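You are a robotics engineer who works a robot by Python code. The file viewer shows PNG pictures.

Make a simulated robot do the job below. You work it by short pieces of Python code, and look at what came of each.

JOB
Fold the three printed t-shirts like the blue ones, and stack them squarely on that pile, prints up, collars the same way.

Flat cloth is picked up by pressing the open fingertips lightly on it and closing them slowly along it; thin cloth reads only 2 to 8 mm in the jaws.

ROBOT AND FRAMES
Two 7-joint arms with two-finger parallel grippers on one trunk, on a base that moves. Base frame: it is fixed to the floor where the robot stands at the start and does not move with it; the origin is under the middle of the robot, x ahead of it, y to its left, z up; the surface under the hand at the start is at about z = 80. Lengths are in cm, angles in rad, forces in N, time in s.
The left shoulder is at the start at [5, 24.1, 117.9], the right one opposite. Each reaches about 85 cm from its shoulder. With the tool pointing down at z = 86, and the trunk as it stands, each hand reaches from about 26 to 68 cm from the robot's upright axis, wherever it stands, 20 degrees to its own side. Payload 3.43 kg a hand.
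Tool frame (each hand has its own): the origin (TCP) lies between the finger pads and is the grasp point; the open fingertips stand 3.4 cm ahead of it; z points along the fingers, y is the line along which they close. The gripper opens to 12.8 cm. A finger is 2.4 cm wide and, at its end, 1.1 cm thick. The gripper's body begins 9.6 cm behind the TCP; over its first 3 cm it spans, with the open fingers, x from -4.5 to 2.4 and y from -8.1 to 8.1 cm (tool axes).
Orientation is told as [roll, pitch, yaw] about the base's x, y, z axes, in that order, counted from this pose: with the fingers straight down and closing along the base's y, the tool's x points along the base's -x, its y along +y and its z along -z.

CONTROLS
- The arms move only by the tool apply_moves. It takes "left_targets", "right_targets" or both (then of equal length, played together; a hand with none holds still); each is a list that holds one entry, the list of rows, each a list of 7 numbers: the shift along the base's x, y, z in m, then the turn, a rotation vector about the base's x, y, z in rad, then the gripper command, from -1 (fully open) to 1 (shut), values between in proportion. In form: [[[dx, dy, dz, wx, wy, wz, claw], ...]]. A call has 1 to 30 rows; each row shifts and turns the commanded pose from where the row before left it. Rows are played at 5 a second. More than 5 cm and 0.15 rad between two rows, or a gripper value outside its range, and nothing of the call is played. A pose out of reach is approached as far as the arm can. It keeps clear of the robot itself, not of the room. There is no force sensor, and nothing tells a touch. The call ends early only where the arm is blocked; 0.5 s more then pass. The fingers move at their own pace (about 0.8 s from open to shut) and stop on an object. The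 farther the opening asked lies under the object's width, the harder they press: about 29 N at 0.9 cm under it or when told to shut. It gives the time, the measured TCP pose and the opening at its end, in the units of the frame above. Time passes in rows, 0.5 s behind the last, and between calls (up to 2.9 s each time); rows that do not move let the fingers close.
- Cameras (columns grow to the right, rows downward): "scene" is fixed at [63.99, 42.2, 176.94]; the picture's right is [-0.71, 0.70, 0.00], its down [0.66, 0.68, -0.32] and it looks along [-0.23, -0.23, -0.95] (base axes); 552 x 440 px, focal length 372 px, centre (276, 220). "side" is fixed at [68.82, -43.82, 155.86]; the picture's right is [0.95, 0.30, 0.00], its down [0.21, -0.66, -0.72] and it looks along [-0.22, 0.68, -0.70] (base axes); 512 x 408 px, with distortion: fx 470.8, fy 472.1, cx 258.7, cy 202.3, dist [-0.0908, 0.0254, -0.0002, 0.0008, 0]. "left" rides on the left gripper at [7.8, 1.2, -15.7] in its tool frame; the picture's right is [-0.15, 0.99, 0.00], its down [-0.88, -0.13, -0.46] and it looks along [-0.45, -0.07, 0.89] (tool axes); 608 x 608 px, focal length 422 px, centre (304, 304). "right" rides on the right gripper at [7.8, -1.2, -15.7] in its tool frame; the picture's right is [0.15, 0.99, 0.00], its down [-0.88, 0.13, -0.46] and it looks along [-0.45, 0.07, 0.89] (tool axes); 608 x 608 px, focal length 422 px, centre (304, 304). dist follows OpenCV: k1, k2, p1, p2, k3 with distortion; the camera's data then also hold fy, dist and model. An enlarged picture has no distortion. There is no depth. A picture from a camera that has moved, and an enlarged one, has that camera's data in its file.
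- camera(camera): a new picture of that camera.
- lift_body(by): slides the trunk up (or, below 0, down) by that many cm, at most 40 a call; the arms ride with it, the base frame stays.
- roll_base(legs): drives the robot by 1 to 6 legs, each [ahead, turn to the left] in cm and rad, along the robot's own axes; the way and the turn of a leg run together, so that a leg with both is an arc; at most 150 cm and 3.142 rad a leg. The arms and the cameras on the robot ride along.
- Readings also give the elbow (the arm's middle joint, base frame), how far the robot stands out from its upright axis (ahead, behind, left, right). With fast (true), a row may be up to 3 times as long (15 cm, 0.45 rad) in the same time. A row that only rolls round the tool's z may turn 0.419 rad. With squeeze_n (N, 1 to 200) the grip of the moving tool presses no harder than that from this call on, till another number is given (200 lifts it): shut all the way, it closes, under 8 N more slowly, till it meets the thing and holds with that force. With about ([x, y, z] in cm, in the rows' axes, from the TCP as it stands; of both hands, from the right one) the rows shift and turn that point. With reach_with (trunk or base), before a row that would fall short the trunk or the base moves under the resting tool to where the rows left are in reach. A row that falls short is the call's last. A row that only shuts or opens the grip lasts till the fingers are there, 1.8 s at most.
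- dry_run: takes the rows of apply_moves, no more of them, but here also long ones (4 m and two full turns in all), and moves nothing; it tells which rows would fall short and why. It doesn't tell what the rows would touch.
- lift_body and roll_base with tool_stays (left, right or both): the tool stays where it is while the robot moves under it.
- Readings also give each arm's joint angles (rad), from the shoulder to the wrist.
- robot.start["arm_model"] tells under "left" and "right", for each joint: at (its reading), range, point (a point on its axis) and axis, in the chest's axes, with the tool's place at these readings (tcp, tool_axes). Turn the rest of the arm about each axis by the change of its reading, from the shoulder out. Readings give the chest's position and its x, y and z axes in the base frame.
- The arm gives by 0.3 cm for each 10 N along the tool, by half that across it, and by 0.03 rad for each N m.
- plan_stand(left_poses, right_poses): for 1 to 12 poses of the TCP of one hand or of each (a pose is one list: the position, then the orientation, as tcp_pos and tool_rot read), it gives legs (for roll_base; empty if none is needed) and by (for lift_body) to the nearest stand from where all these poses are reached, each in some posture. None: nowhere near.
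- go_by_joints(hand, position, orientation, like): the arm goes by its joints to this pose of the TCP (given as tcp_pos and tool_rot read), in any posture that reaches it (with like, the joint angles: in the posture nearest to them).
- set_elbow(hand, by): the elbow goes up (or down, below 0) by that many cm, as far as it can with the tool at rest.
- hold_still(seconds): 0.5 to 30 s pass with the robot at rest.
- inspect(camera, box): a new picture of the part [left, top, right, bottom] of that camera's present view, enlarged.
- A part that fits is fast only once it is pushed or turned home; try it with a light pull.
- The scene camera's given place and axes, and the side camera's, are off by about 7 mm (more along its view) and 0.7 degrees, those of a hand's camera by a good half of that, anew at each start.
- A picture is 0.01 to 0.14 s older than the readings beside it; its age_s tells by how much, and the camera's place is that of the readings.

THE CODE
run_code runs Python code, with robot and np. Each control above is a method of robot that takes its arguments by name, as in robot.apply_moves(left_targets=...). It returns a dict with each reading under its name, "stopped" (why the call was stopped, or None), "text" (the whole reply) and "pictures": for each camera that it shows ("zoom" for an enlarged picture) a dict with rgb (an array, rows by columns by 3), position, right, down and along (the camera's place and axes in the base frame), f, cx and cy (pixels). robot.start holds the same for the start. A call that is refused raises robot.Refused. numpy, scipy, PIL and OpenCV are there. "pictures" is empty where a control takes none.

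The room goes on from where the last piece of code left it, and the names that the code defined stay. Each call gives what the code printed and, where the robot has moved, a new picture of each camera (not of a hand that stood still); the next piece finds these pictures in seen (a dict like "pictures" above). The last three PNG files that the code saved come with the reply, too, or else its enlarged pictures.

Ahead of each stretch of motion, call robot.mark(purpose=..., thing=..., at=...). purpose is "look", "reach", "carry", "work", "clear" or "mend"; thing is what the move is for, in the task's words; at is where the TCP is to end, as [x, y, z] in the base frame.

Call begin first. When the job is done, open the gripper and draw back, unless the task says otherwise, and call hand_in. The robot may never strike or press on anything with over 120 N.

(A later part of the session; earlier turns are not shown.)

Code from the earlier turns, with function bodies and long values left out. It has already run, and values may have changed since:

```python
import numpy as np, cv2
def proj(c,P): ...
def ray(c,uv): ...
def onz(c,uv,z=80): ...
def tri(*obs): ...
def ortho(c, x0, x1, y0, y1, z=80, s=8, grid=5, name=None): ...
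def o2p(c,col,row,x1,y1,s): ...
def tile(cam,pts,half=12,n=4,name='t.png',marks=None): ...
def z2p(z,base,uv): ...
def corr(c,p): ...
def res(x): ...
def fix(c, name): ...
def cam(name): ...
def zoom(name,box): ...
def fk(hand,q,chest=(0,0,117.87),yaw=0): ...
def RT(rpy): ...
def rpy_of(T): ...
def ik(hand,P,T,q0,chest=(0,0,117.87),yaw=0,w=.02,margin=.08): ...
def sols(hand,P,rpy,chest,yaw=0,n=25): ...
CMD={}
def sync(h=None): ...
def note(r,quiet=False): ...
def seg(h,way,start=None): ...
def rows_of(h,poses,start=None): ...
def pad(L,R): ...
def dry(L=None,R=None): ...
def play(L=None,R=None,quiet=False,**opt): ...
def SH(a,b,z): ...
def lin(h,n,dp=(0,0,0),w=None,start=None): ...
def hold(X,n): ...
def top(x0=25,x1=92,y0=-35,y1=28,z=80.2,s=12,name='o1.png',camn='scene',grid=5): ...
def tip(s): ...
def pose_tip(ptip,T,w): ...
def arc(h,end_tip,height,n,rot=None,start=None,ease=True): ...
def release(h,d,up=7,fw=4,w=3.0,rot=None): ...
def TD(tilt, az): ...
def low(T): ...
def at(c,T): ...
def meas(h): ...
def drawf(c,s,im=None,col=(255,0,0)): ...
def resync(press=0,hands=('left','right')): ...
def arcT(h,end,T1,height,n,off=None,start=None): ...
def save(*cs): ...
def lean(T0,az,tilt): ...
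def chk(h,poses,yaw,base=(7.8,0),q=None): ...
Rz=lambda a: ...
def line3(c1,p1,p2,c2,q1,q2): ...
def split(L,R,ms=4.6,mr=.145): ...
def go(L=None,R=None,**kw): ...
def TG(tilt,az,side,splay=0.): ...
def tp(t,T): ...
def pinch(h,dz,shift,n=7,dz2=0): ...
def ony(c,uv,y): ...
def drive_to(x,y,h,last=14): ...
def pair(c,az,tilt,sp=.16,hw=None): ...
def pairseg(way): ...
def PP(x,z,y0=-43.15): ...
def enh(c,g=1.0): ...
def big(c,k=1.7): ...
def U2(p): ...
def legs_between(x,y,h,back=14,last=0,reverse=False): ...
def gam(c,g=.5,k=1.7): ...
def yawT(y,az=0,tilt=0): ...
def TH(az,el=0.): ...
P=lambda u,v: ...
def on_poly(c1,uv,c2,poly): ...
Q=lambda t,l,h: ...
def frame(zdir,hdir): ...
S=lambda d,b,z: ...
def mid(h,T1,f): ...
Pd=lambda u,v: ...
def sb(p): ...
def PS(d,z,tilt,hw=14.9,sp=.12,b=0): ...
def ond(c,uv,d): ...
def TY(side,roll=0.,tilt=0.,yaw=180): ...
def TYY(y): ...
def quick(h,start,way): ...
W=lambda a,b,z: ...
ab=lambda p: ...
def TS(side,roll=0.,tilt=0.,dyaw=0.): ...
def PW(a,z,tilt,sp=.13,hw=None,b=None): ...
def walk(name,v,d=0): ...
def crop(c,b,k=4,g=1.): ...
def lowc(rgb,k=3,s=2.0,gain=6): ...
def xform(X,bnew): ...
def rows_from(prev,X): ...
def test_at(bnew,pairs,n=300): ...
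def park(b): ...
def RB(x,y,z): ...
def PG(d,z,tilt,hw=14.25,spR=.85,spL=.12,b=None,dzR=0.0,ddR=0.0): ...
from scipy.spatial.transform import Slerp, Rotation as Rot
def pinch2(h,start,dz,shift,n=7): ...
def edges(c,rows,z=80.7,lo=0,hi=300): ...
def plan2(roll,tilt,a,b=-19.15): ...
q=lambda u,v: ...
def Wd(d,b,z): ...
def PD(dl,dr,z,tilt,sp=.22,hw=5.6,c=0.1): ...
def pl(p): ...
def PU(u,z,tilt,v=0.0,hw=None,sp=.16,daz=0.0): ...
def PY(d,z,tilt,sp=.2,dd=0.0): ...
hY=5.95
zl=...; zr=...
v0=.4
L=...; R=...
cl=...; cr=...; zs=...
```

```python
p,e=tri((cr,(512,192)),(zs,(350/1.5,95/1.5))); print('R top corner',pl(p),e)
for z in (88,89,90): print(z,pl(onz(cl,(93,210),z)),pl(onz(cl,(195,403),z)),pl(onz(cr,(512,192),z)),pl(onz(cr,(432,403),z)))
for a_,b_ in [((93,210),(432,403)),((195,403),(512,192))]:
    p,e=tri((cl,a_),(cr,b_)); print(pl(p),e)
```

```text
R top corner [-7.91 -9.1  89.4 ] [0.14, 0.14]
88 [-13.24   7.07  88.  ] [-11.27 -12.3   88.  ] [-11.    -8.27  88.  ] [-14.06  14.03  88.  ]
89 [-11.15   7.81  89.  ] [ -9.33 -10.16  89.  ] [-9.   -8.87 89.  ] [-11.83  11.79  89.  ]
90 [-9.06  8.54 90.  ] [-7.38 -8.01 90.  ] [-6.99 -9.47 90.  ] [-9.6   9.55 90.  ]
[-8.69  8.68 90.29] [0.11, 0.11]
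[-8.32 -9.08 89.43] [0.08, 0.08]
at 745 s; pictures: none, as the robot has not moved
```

```python
robot.mark(purpose='clear',thing='folded yellow t-shirt',at=[57,-42,105])
L,R=pairseg([(3,PU(5.3,88.7,-.62,v0,hY),3.0),(1,PU(5.4,88.75,-.62,v0,hY),3.0),(5,PU(10.4,89.8,-.48,v0,hY),3.0),(3,PU(12.2,93.8,-.33,v0,6.2),3.0),(5,PU(7,102,-.05,v0,6.6),4.5)])
if dry(*split(L,R)):
    r=go(L,R)
    cl=cam('left'); cr=cam('right')
    zs=zoom('scene',[40,20,170,150]); save(gam(zs,1,1.5))
```

```text
left n 17 max step 2.77 0.056
right n 17 max step 2.76 0.056
every row is in reach
left n 17 max step 2.77 0.056
right n 17 max step 2.76 0.056
every row is in reach
t 748.7 stop None base [9.64, -46.57, 0.11] chest [9.75, -46.71, 117.6]
  left [54.24, -34.88, 105.43] [-0.045, -0.162, -1.451] open 4.49 | cmd [ 54.31 -34.88 105.35] q [ 1.7   0.48 -1.4   1.61  1.81 -1.66 -0.39]
  right [55.86, -48.97, 105.46] [0.043, -0.161, 1.666] open 4.54 | cmd [ 55.85 -49.08 105.35] q [ 1.7   0.49 -1.39  1.62  1.8  -1.67 -0.39]
at 749 s; pictures: scene, right, left, side, p0.png
```

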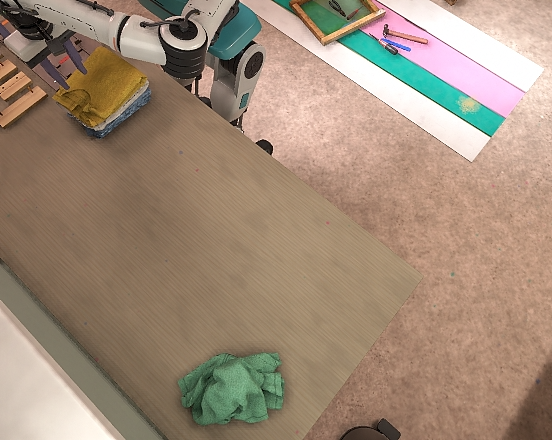

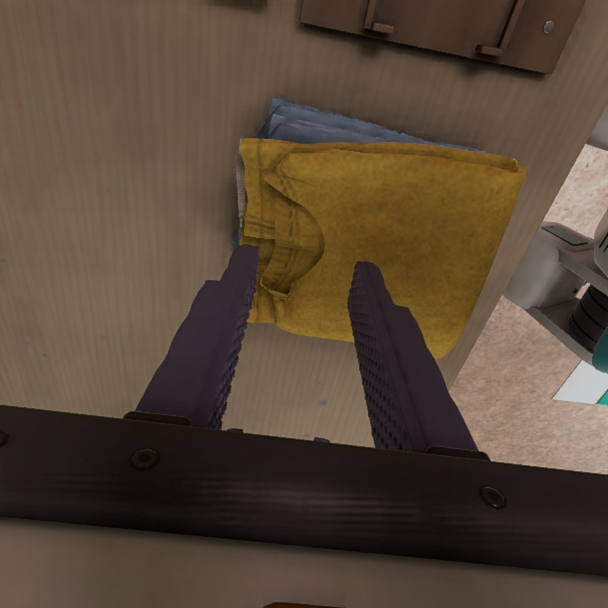

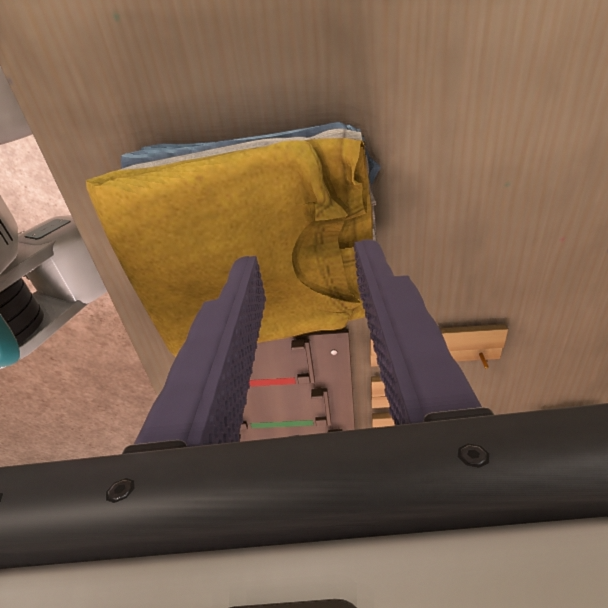

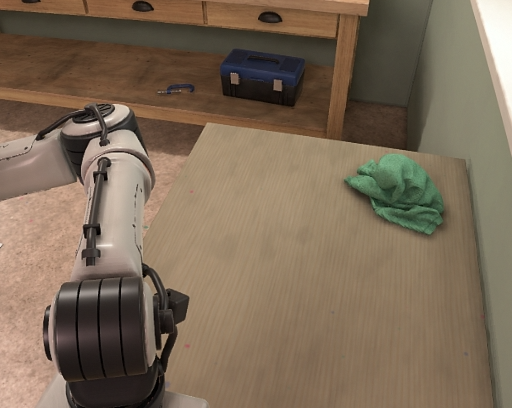

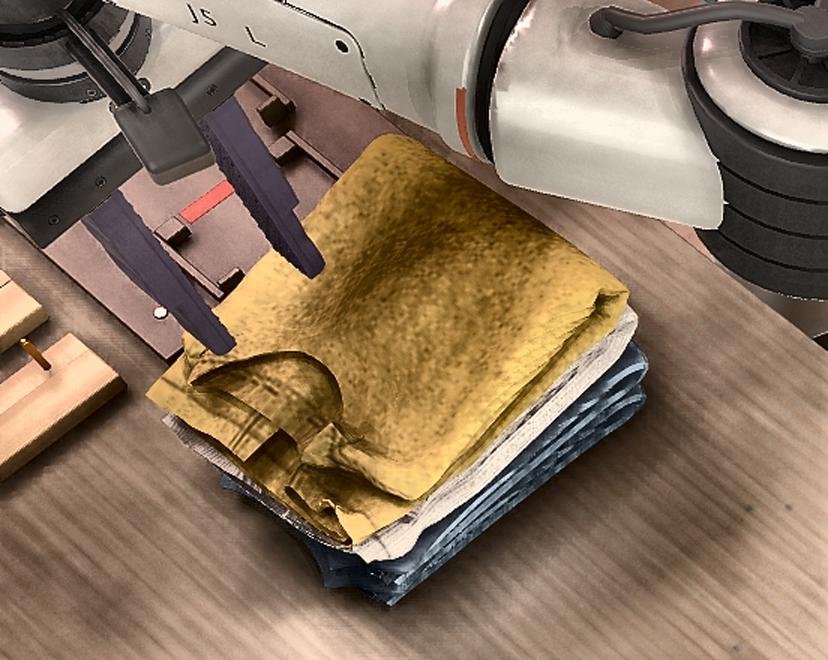

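```python
for nm,a_,b_ in [('fold L',(88,182),(440,358)),('hem R',(366,318),(240,139)),('collar R',(360,302),(262,176)),('neck bottom',(292,258),(324,245)),('hem L',(360,140),(247,323))]:
    p,e=tri((cl,a_),(cr,b_)); print(nm,pl(p),e)
zl=zoom('left',[270,110,410,250]); zr=zoom('right',[220,220,340,340]); zs=zoom('scene',[65,80,115,125])
save(gam(zl,1,1.3),gam(zr,.7,1.3),gam(zs,1,1.5))
```

```text
fold L [-8.82  9.18 89.58] [0.19, 0.19]
hem R [11.04 -7.97 87.14] [0.81, 0.81]
collar R [ 9.9  -5.62 87.53] [0.12, 0.12]
neck bottom [ 4.29 -0.33 87.29] [0.02, 0.02]
hem L [10.46  8.82 87.55] [0.25, 0.25]
at 749 s; pictures: p0.png, p1.png, p2.png
```

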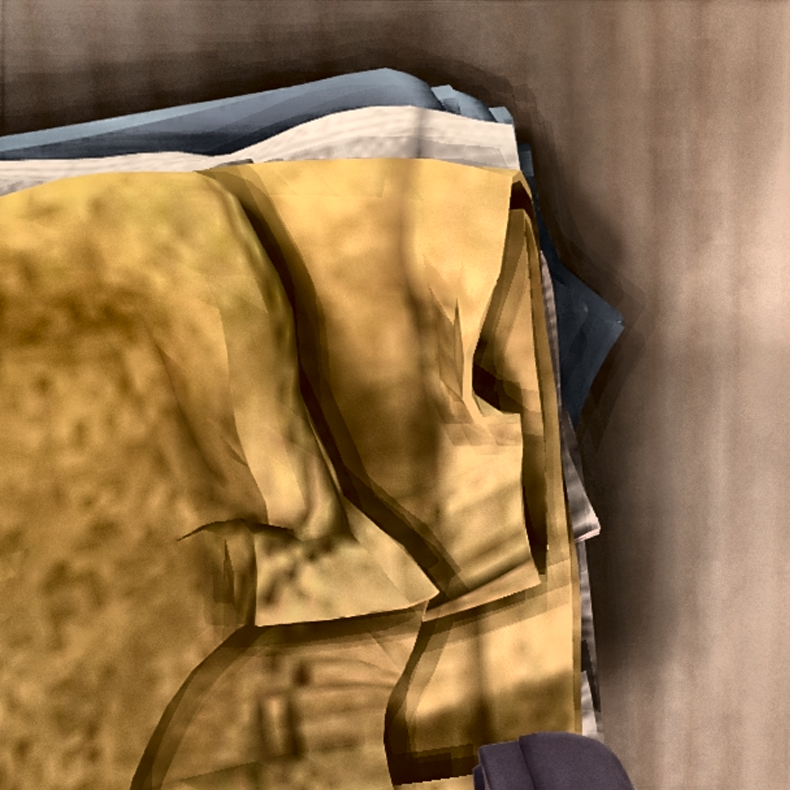

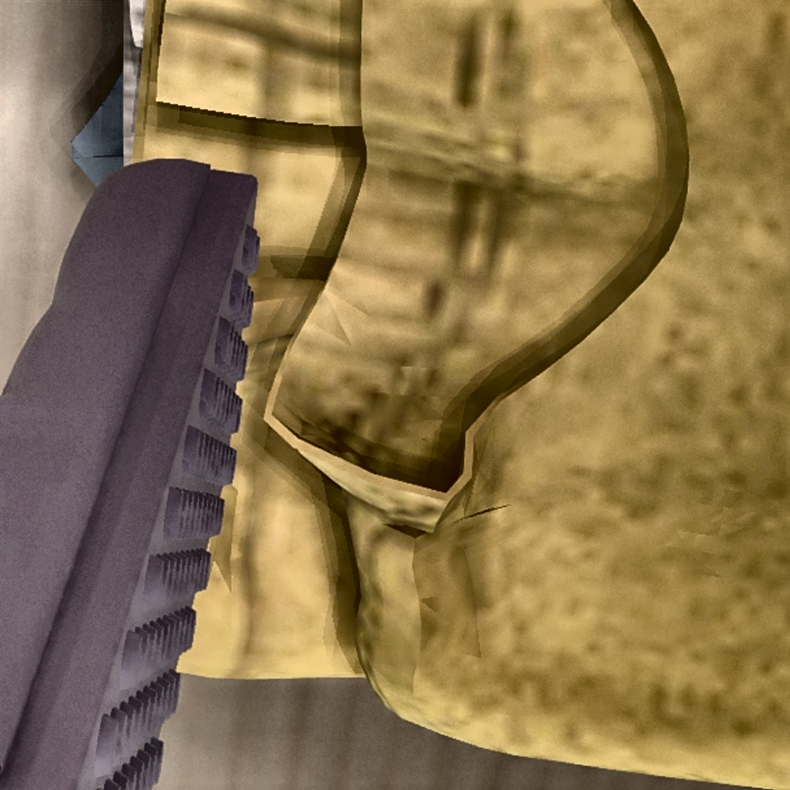

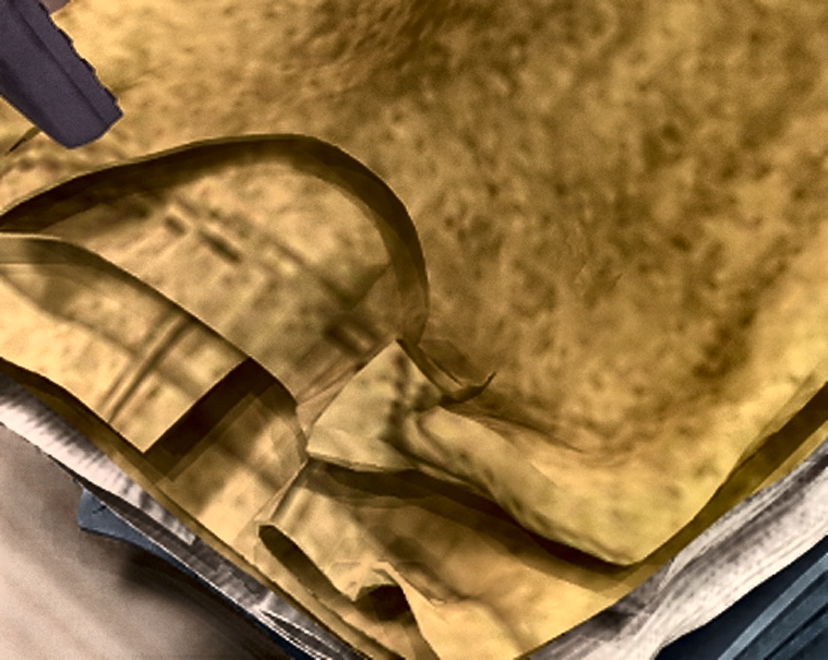

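```python
zs=zoom('scene',[170,335,295,435]); zd=zoom('side',[335,140,455,240])
save(gam(zs,.9,2),gam(zd,.9,2))
top(60,95,24,59,81.0,26,'o1.png')
```

```text
at 749 s; pictures: p0.png, p1.png, o1.png
```

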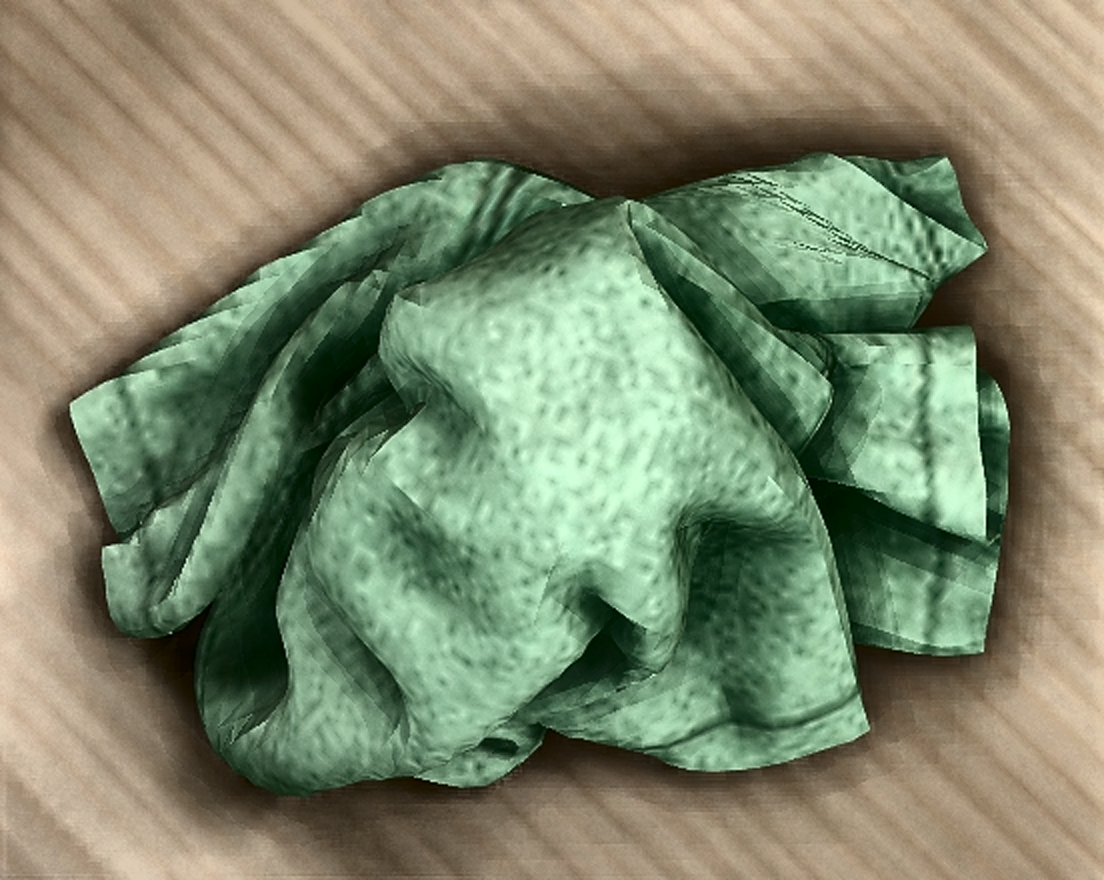

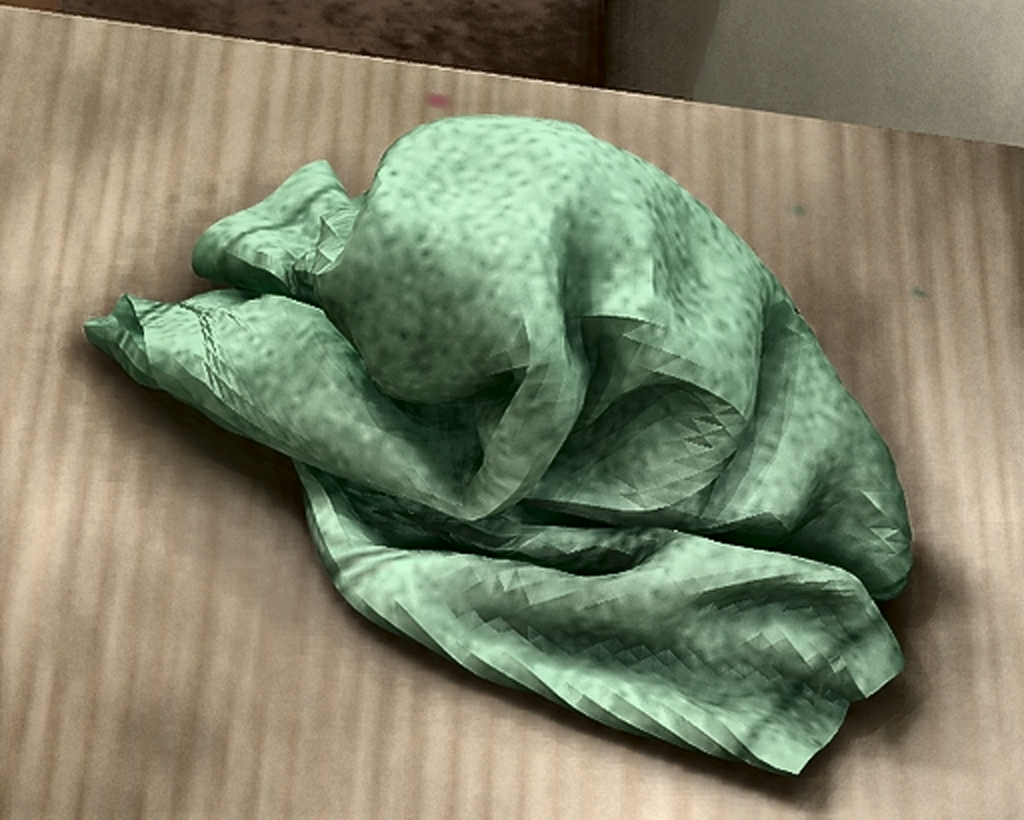

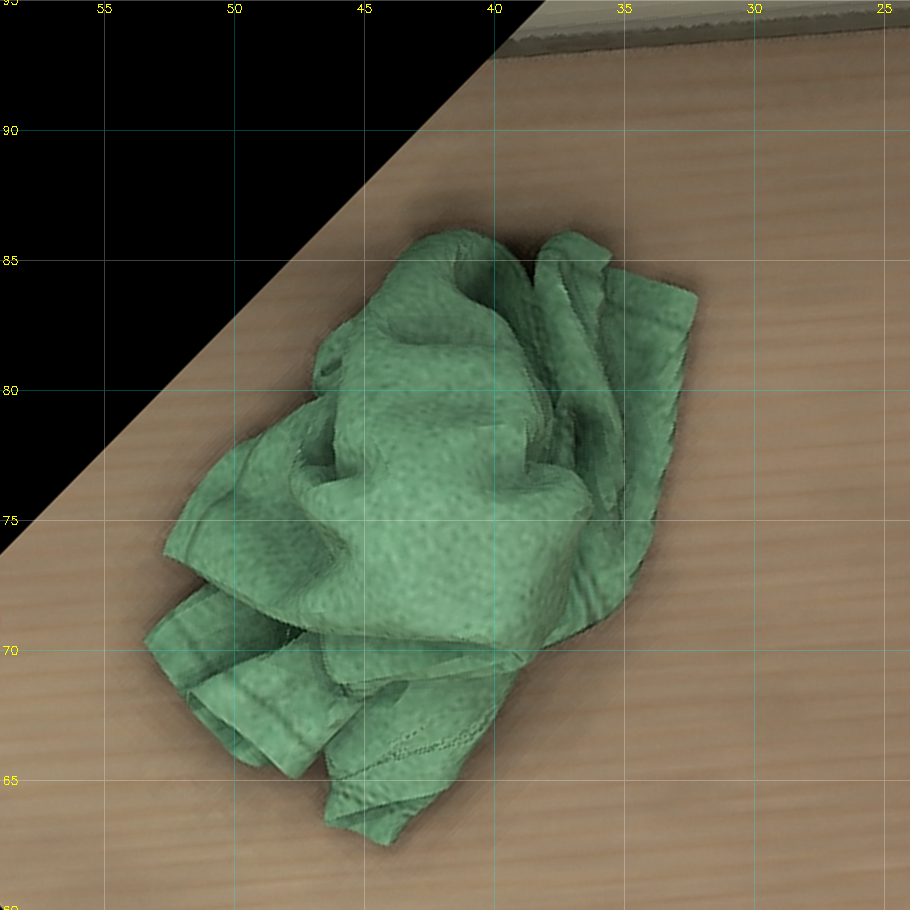

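```python
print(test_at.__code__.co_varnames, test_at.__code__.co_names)
print(legs_between(-8.0,21,.073,back=14), legs_between(5.2,22,.073,back=14,last=14))
cd=cam('side')
for z in (80.5,82,84): print(z, proj(zd,onz(zs,(434,366),z))*2, proj(zd,onz(zs,(492,326),z))*2)
def TF(az,tilt):
    z=np.array([np.sin(tilt)*np.cos(az),np.sin(tilt)*np.sin(az),-np.cos(tilt)]); y=np.array([np.sin(az),-np.cos(az),0]); return np.column_stack([np.cross(y,z),y,z])
print(TF(0,.1).round(2))
for tl_ in (.35,.5,.65):
    T_=TF(.16,tl_)
    print(tl_, robot.plan_stand(left_poses=[list(map(float,tp([74.5,51.3,80.3],T_)))+list(map(float,rpy_of(T_)))])['text'][:200])
    s=sols('left',tp([74.5,51.3,80.3],T_),rpy_of(T_),(5.2,22,117.87),yaw=.073,n=8); print(len(s), s[:1])
```

```text
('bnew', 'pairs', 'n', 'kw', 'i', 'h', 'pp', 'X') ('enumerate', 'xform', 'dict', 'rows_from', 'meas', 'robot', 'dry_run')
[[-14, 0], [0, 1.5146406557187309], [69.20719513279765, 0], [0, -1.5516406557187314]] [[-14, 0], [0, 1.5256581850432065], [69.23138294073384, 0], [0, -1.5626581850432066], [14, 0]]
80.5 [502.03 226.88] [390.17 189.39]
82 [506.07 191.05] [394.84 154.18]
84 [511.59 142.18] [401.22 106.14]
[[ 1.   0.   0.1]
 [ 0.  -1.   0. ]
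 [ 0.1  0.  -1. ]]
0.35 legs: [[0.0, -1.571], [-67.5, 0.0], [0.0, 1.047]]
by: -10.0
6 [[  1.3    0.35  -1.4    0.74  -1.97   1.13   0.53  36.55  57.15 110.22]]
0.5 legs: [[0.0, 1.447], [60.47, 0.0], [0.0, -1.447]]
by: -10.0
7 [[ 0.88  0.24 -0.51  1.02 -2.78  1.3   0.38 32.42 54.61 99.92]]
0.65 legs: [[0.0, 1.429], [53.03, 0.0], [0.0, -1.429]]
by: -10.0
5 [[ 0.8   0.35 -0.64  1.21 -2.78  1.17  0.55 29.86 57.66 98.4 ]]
at 749 s; pictures: scene, side
```

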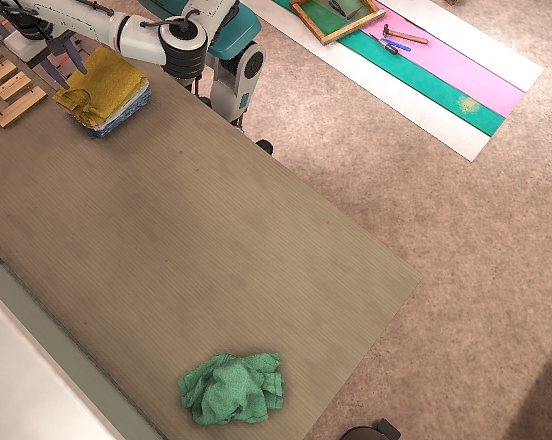

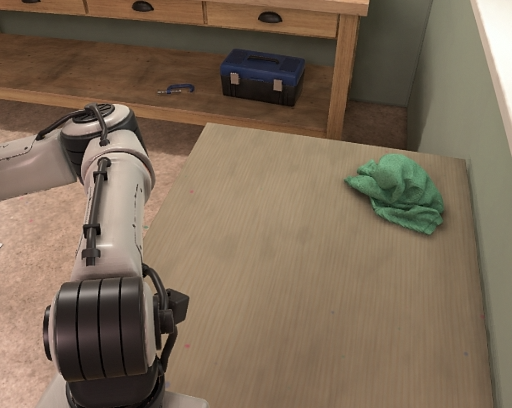

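```python
def TB(az,tilt):
    return TF(az,tilt)@np.diag([-1,-1,1])
T_=TB(.16,.5); print(T_.round(2))
TRr=TG(.1,.073,-1,.16)
prs=[[(tp([60,45,97],TB(.5,.3)),TB(.5,.3)),(tp([47,10,102],TRr),TRr)],[(tp([74.5,51.3,85],T_),T_),(tp([47,10,102],TRr),TRr)],[(tp([74.5,51.3,80.3],T_),T_),(tp([47,10,102],TRr),TRr)]]
try:
    print(test_at((5.2,22,.073),prs))
except Exception as e: print('err',e)
robot.mark(purpose='reach',thing='green t-shirt',at=[73,51,83])
r=robot.roll_base(legs=legs_between(5.0,22,.073,back=14,last=14)); note(r)
resync()
```

```text
[[-0.87 -0.16  0.47]
 [-0.14  0.99  0.08]
 [-0.48  0.   -0.88]]
every row is in reach
t 762.2 stop None base [5.02, 21.86, 0.065] chest [5.15, 21.73, 117.79]
  left [50.13, 31.46, 105.36] [-0.051, -0.16, -1.499] open 4.49 | cmd [ 54.31 -34.88 105.35] q [ 1.7   0.48 -1.4   1.6   1.81 -1.66 -0.4 ]
  right [51.07, 17.49, 105.38] [0.051, -0.158, 1.625] open 4.54 | cmd [ 55.85 -49.08 105.35] q [ 1.69  0.49 -1.39  1.61  1.8  -1.68 -0.4 ]
at 762 s; pictures: scene, right, left, side
```

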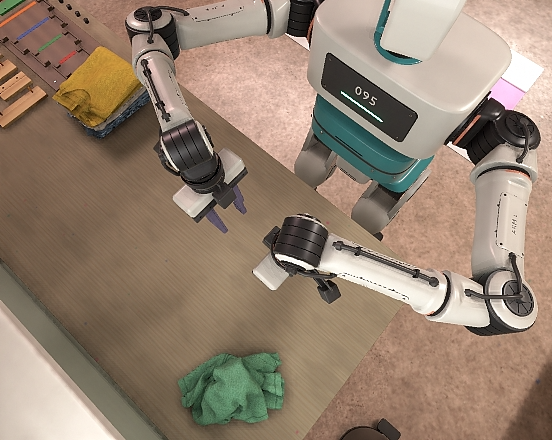

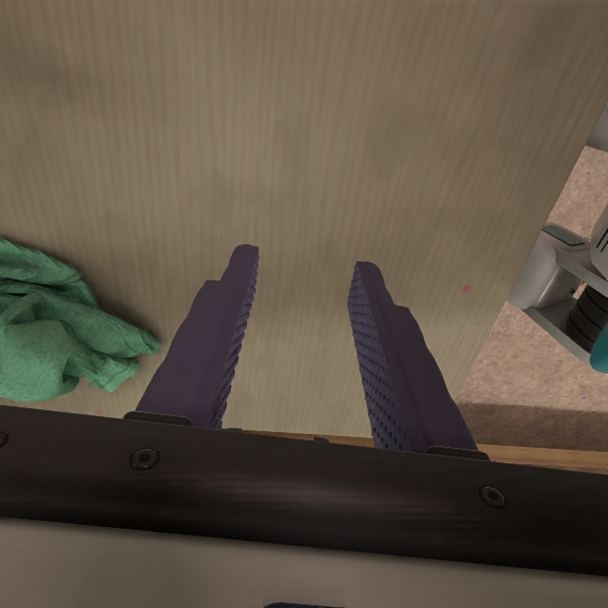

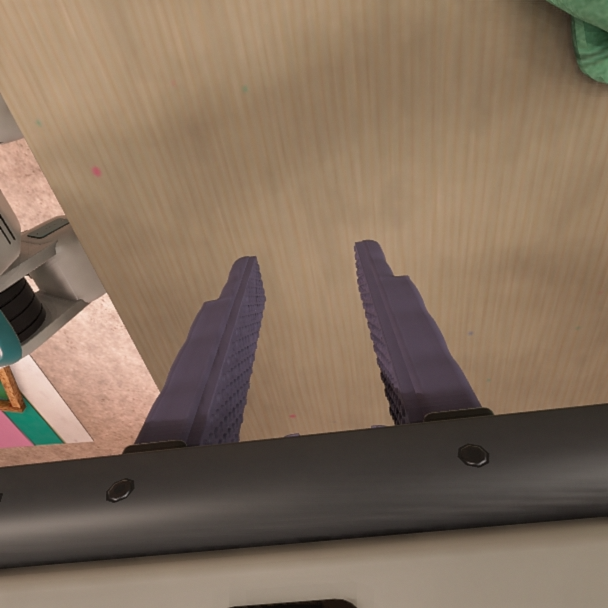

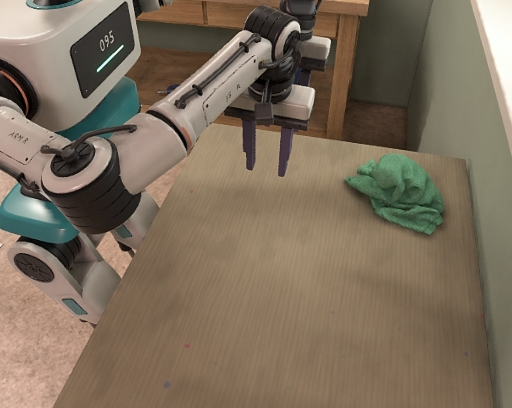

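```python
Tg=TB(.16,.42)
Tm=Slerp([0,1],Rot.from_matrix([CMD['left']['T'],Tg]))(.6).as_matrix()
L=seg('left',[(8,tp([63,47,98],Tm),Tm,4.5),(6,tp([72,52,88],Tg),Tg,4.5)])
if dry(*split(L,None)):
    r=go(L,None)
    zl=zoom('left',[150,40,480,370]); save(gam(zl,.8,1.5),gam(cam('left'),.8,1.5))
```

```text
left n 14 max step 3.05 0.127
every row is in reach
left n 14 max step 3.05 0.127
every row is in reach
t 765.9 stop None base [4.91, 21.77, 0.066] chest [5.17, 21.73, 117.81]
  left [70.72, 52.13, 91.07] [-0.002, -0.417, 0.163] open 4.49 | cmd [70.63 51.78 91.1 ] q [ 1.46  0.58 -1.54  1.16  1.23 -1.18  0.74]
  right [51.1, 17.49, 105.41] [0.051, -0.158, 1.625] open 4.54 | cmd [ 51.07  17.49 105.38] q [ 1.69  0.49 -1.39  1.61  1.8  -1.68 -0.4 ]
at 766 s; pictures: scene, left, side, p0.png, p1.png
```

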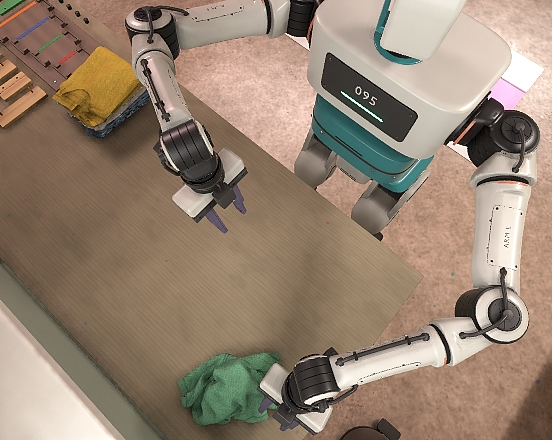

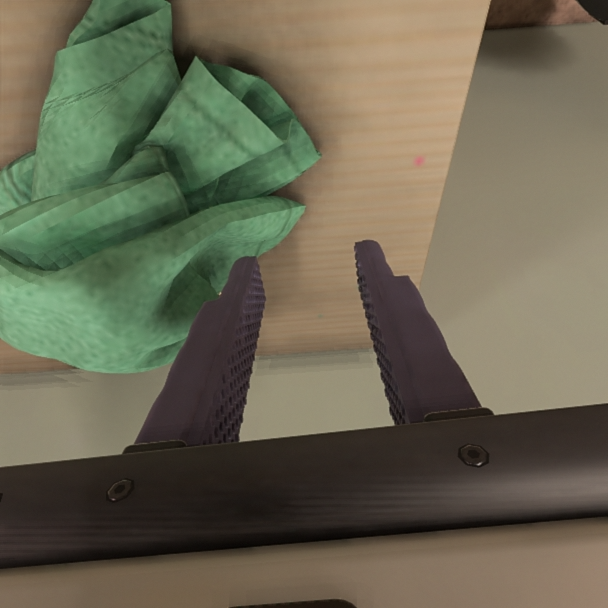

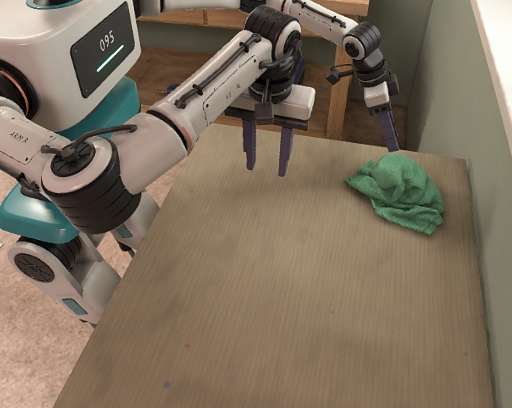

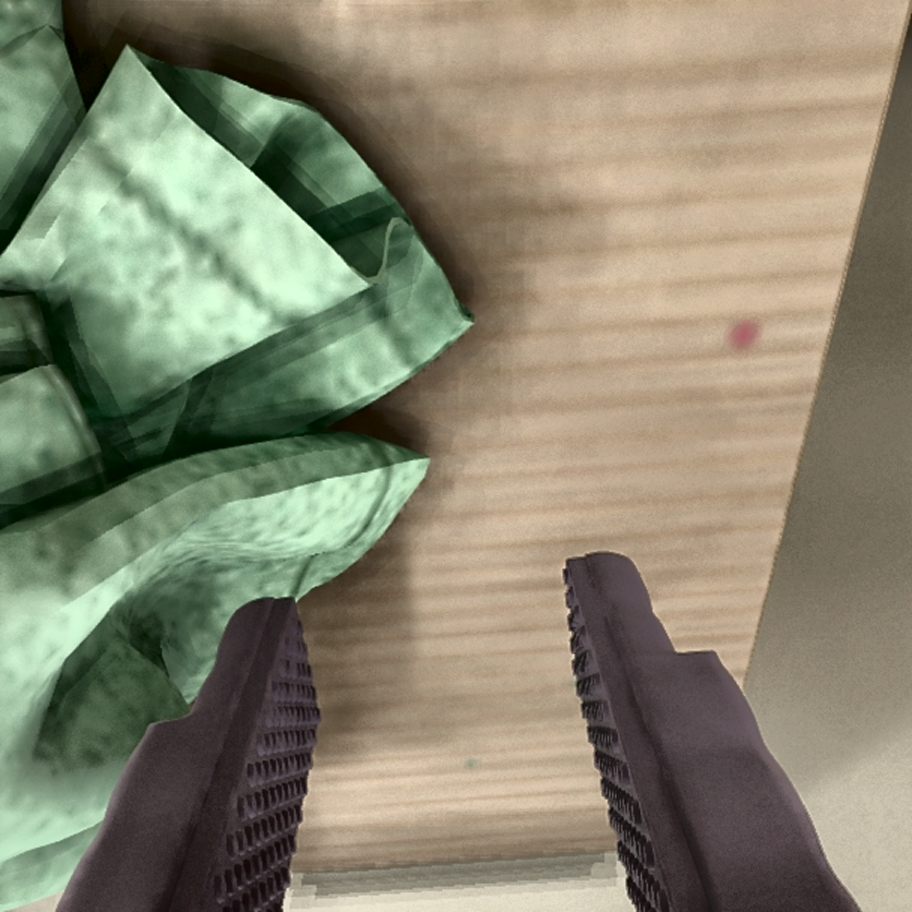

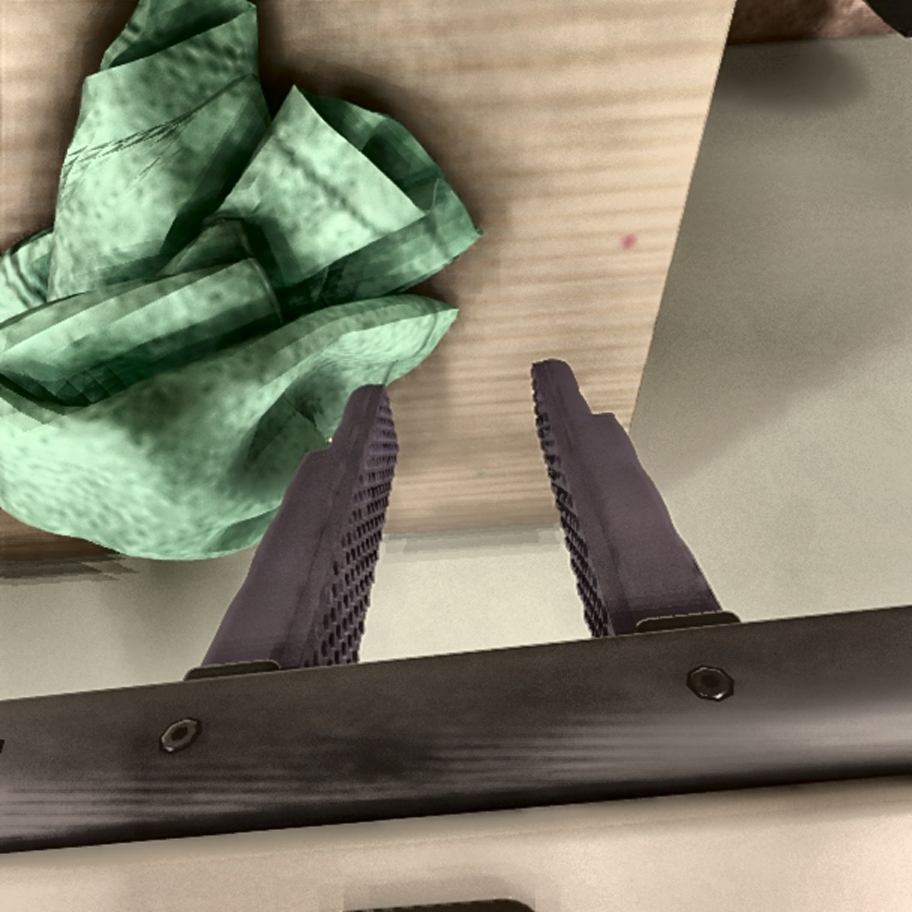

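```python
pq,e=tri((zl,(430/1.5,460/1.5)),(zs,(434,366))); print(pq,e)
print(tri((zl,(473/1.5,320/1.5)),(zs,(492,326))))
fold=[(434,366),(428,335),(421,300),(412,265),(400,235)]
for uv in [(380,440),(330,433),(250,445),(150,478)]: print('fold',on_poly(zl,(uv[0]/1.5,uv[1]/1.5),zs,fold)[:2])
hem=[(434,366),(400,379),(360,386),(330,380),(300,368),(272,362)]
for uv in [(395,515),(355,560),(300,595)]: print('hem',on_poly(zl,(uv[0]/1.5,uv[1]/1.5),zs,hem)[:2])
Tg=TB(.3,.42); g=np.array([75.0,51.0,80.5])
s_=dict(p=tp(g,Tg),T=Tg,w=4.6)
save(cv2.resize(drawf(zl,s_),None,fx=1.4,fy=1.4),cv2.resize(drawf(zs,s_),None,fx=1.8,fy=1.8))
```

```text
[73.84 52.75 80.65] [0.0, 0.0]
(array([70.35, 53.52, 80.69]), [0.01, 0.01])
fold (np.float64(0.09573376007374924), array([73.14, 51.63, 80.84]))
fold (np.float64(0.36112953051748753), array([72.46, 50.56, 81.49]))
fold (np.float64(0.2012201702751409), array([71.54, 49.05, 83.08]))
fold (np.float64(0.207664404884422), array([70.72, 47.44, 85.08]))
hem (np.float64(0.16206367269334881), array([75.49, 51.98, 80.55]))
hem (np.float64(0.1463735947091964), array([76.84, 51.01, 80.6 ]))
hem (np.float64(0.25203786332079575), array([78.05, 49.61, 80.53]))
at 766 s; pictures: p0.png, p1.png
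```

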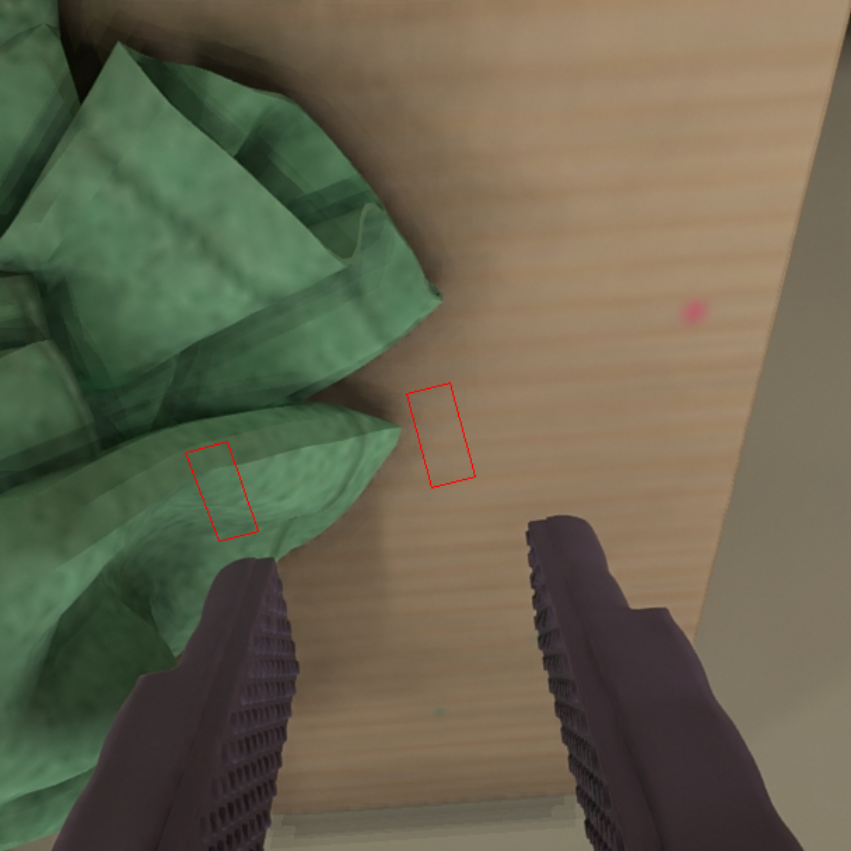

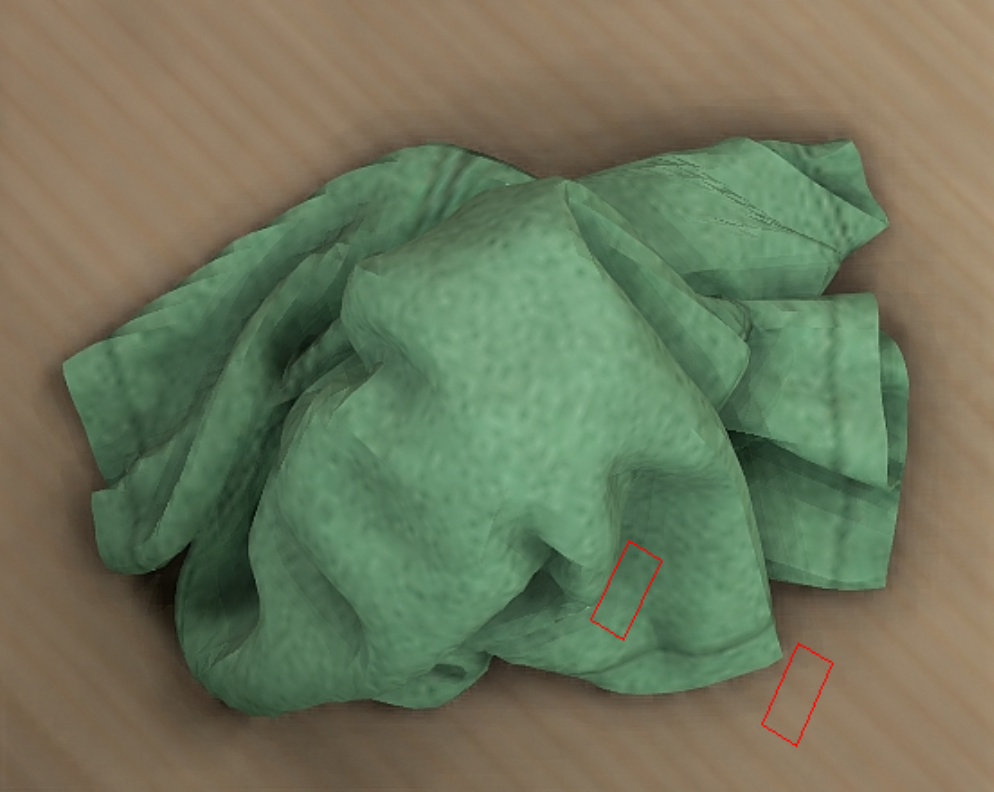

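```python
azg=np.radians(-27); Tg=TB(azg,.48); ng=np.array([-np.sin(azg),np.cos(azg),0])
g=np.array([75.65,50.75,80.8])
L=seg('left',[(7,tp(g+[0,0,3.5]-1.0*np.array([np.cos(azg),np.sin(azg),0]),Tg),Tg,3.6)])
L2=seg('left',[(4,tp(g-[0,0,.3],Tg),Tg,3.6)],start=L[-1])
if dry(*split(L+L2,None)):
    r=go(L,None)
    zl=zoom('left',[170,110,440,380]); s_=dict(p=tp(g,Tg),T=Tg,w=3.6)
    save(cv2.resize(drawf(zl,s_),None,fx=1.4,fy=1.4),cv2.resize(drawf(zs,s_),None,fx=1.8,fy=1.8))
```

```text
left n 11 max step 0.98 0.091
every row is in reach
left n 7 max step 0.67 0.091
every row is in reach
t 767.9 stop None base [4.9, 21.77, 0.066] chest [4.96, 21.71, 117.47]
  left [73.37, 52.03, 87.11] [-0.001, -0.482, -0.471] open 3.58 | cmd [73.36 51.92 87.32] q [ 1.35  0.55 -1.44  0.87  1.54 -1.   -0.27]
  right [51.09, 17.49, 105.4] [0.051, -0.158, 1.625] open 4.54 | cmd [ 51.07  17.49 105.38] q [ 1.7   0.48 -1.39  1.61  1.8  -1.68 -0.4 ]
at 768 s; pictures: scene, left, side, p0.png, p1.png
```

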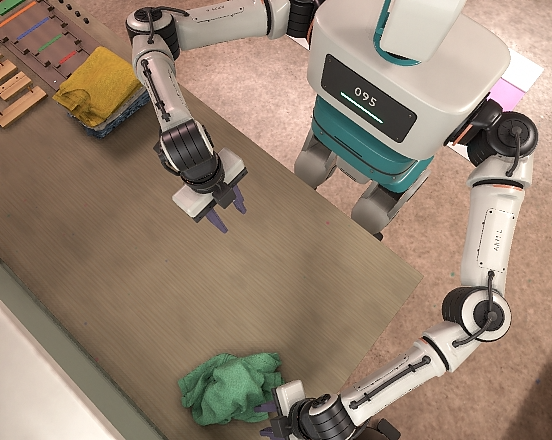

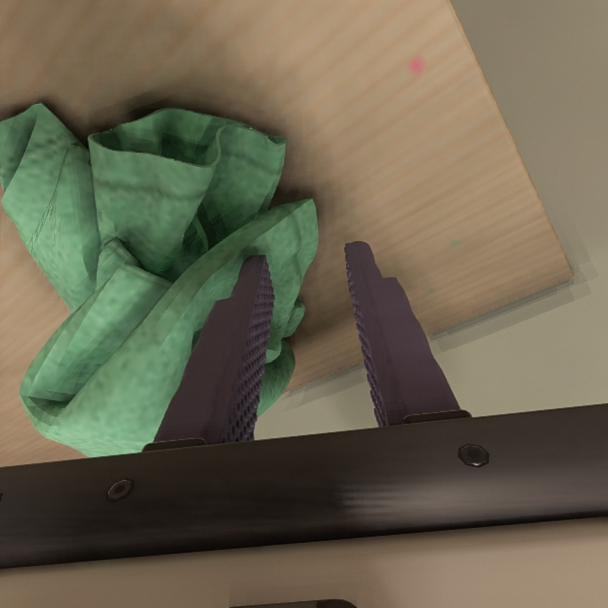

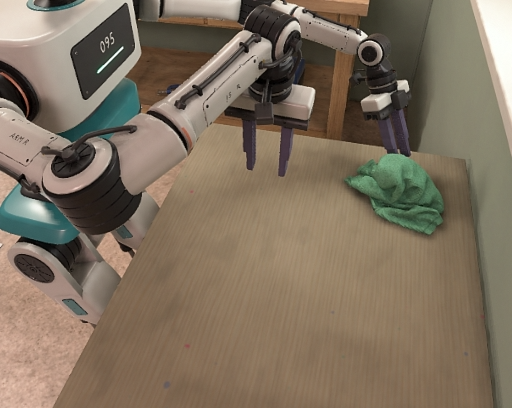

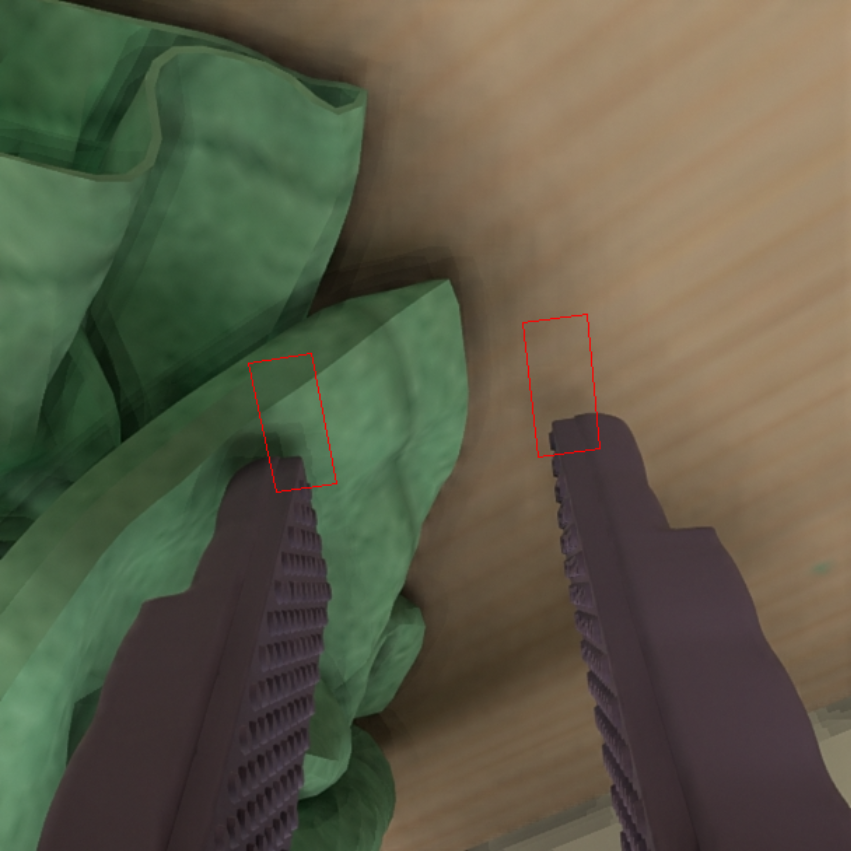

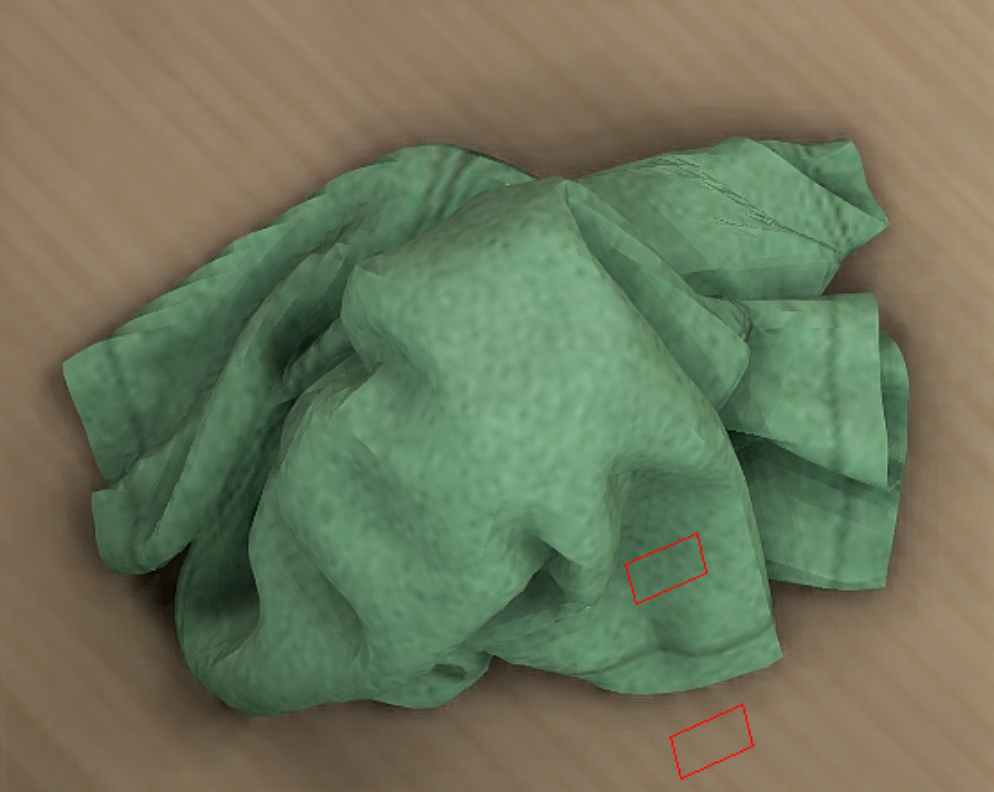

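```python
g=g-.2*ng
L=seg('left',[(4,tp(g,Tg),Tg,3.6)])
L+=pinch2('left',L[-1],-.3,-1.4*ng,n=8)
r=go(L,None)
print(tip(meas('left')))
zl=zoom('left',[170,110,440,380]); save(gam(zl,.8,1.4))
```

```text
left n 26 max step 1.41 0.0
every row is in reach
t 773.2 stop None base [4.91, 21.77, 0.066] chest [4.96, 21.71, 117.73]
  left [73.67, 50.26, 84.01] [0.004, -0.495, -0.465] open 0.24 | cmd [73.52 50.04 83.52] q [ 1.3   0.5  -1.45  0.83  1.52 -0.92 -0.25]
  right [51.0, 17.42, 105.4] [0.051, -0.16, 1.625] open 4.54 | cmd [ 51.07  17.49 105.38] q [ 1.69  0.49 -1.39  1.61  1.8  -1.68 -0.4 ]
[75.12 49.55 81.02]
at 773 s; pictures: scene, left, side, p0.png
```

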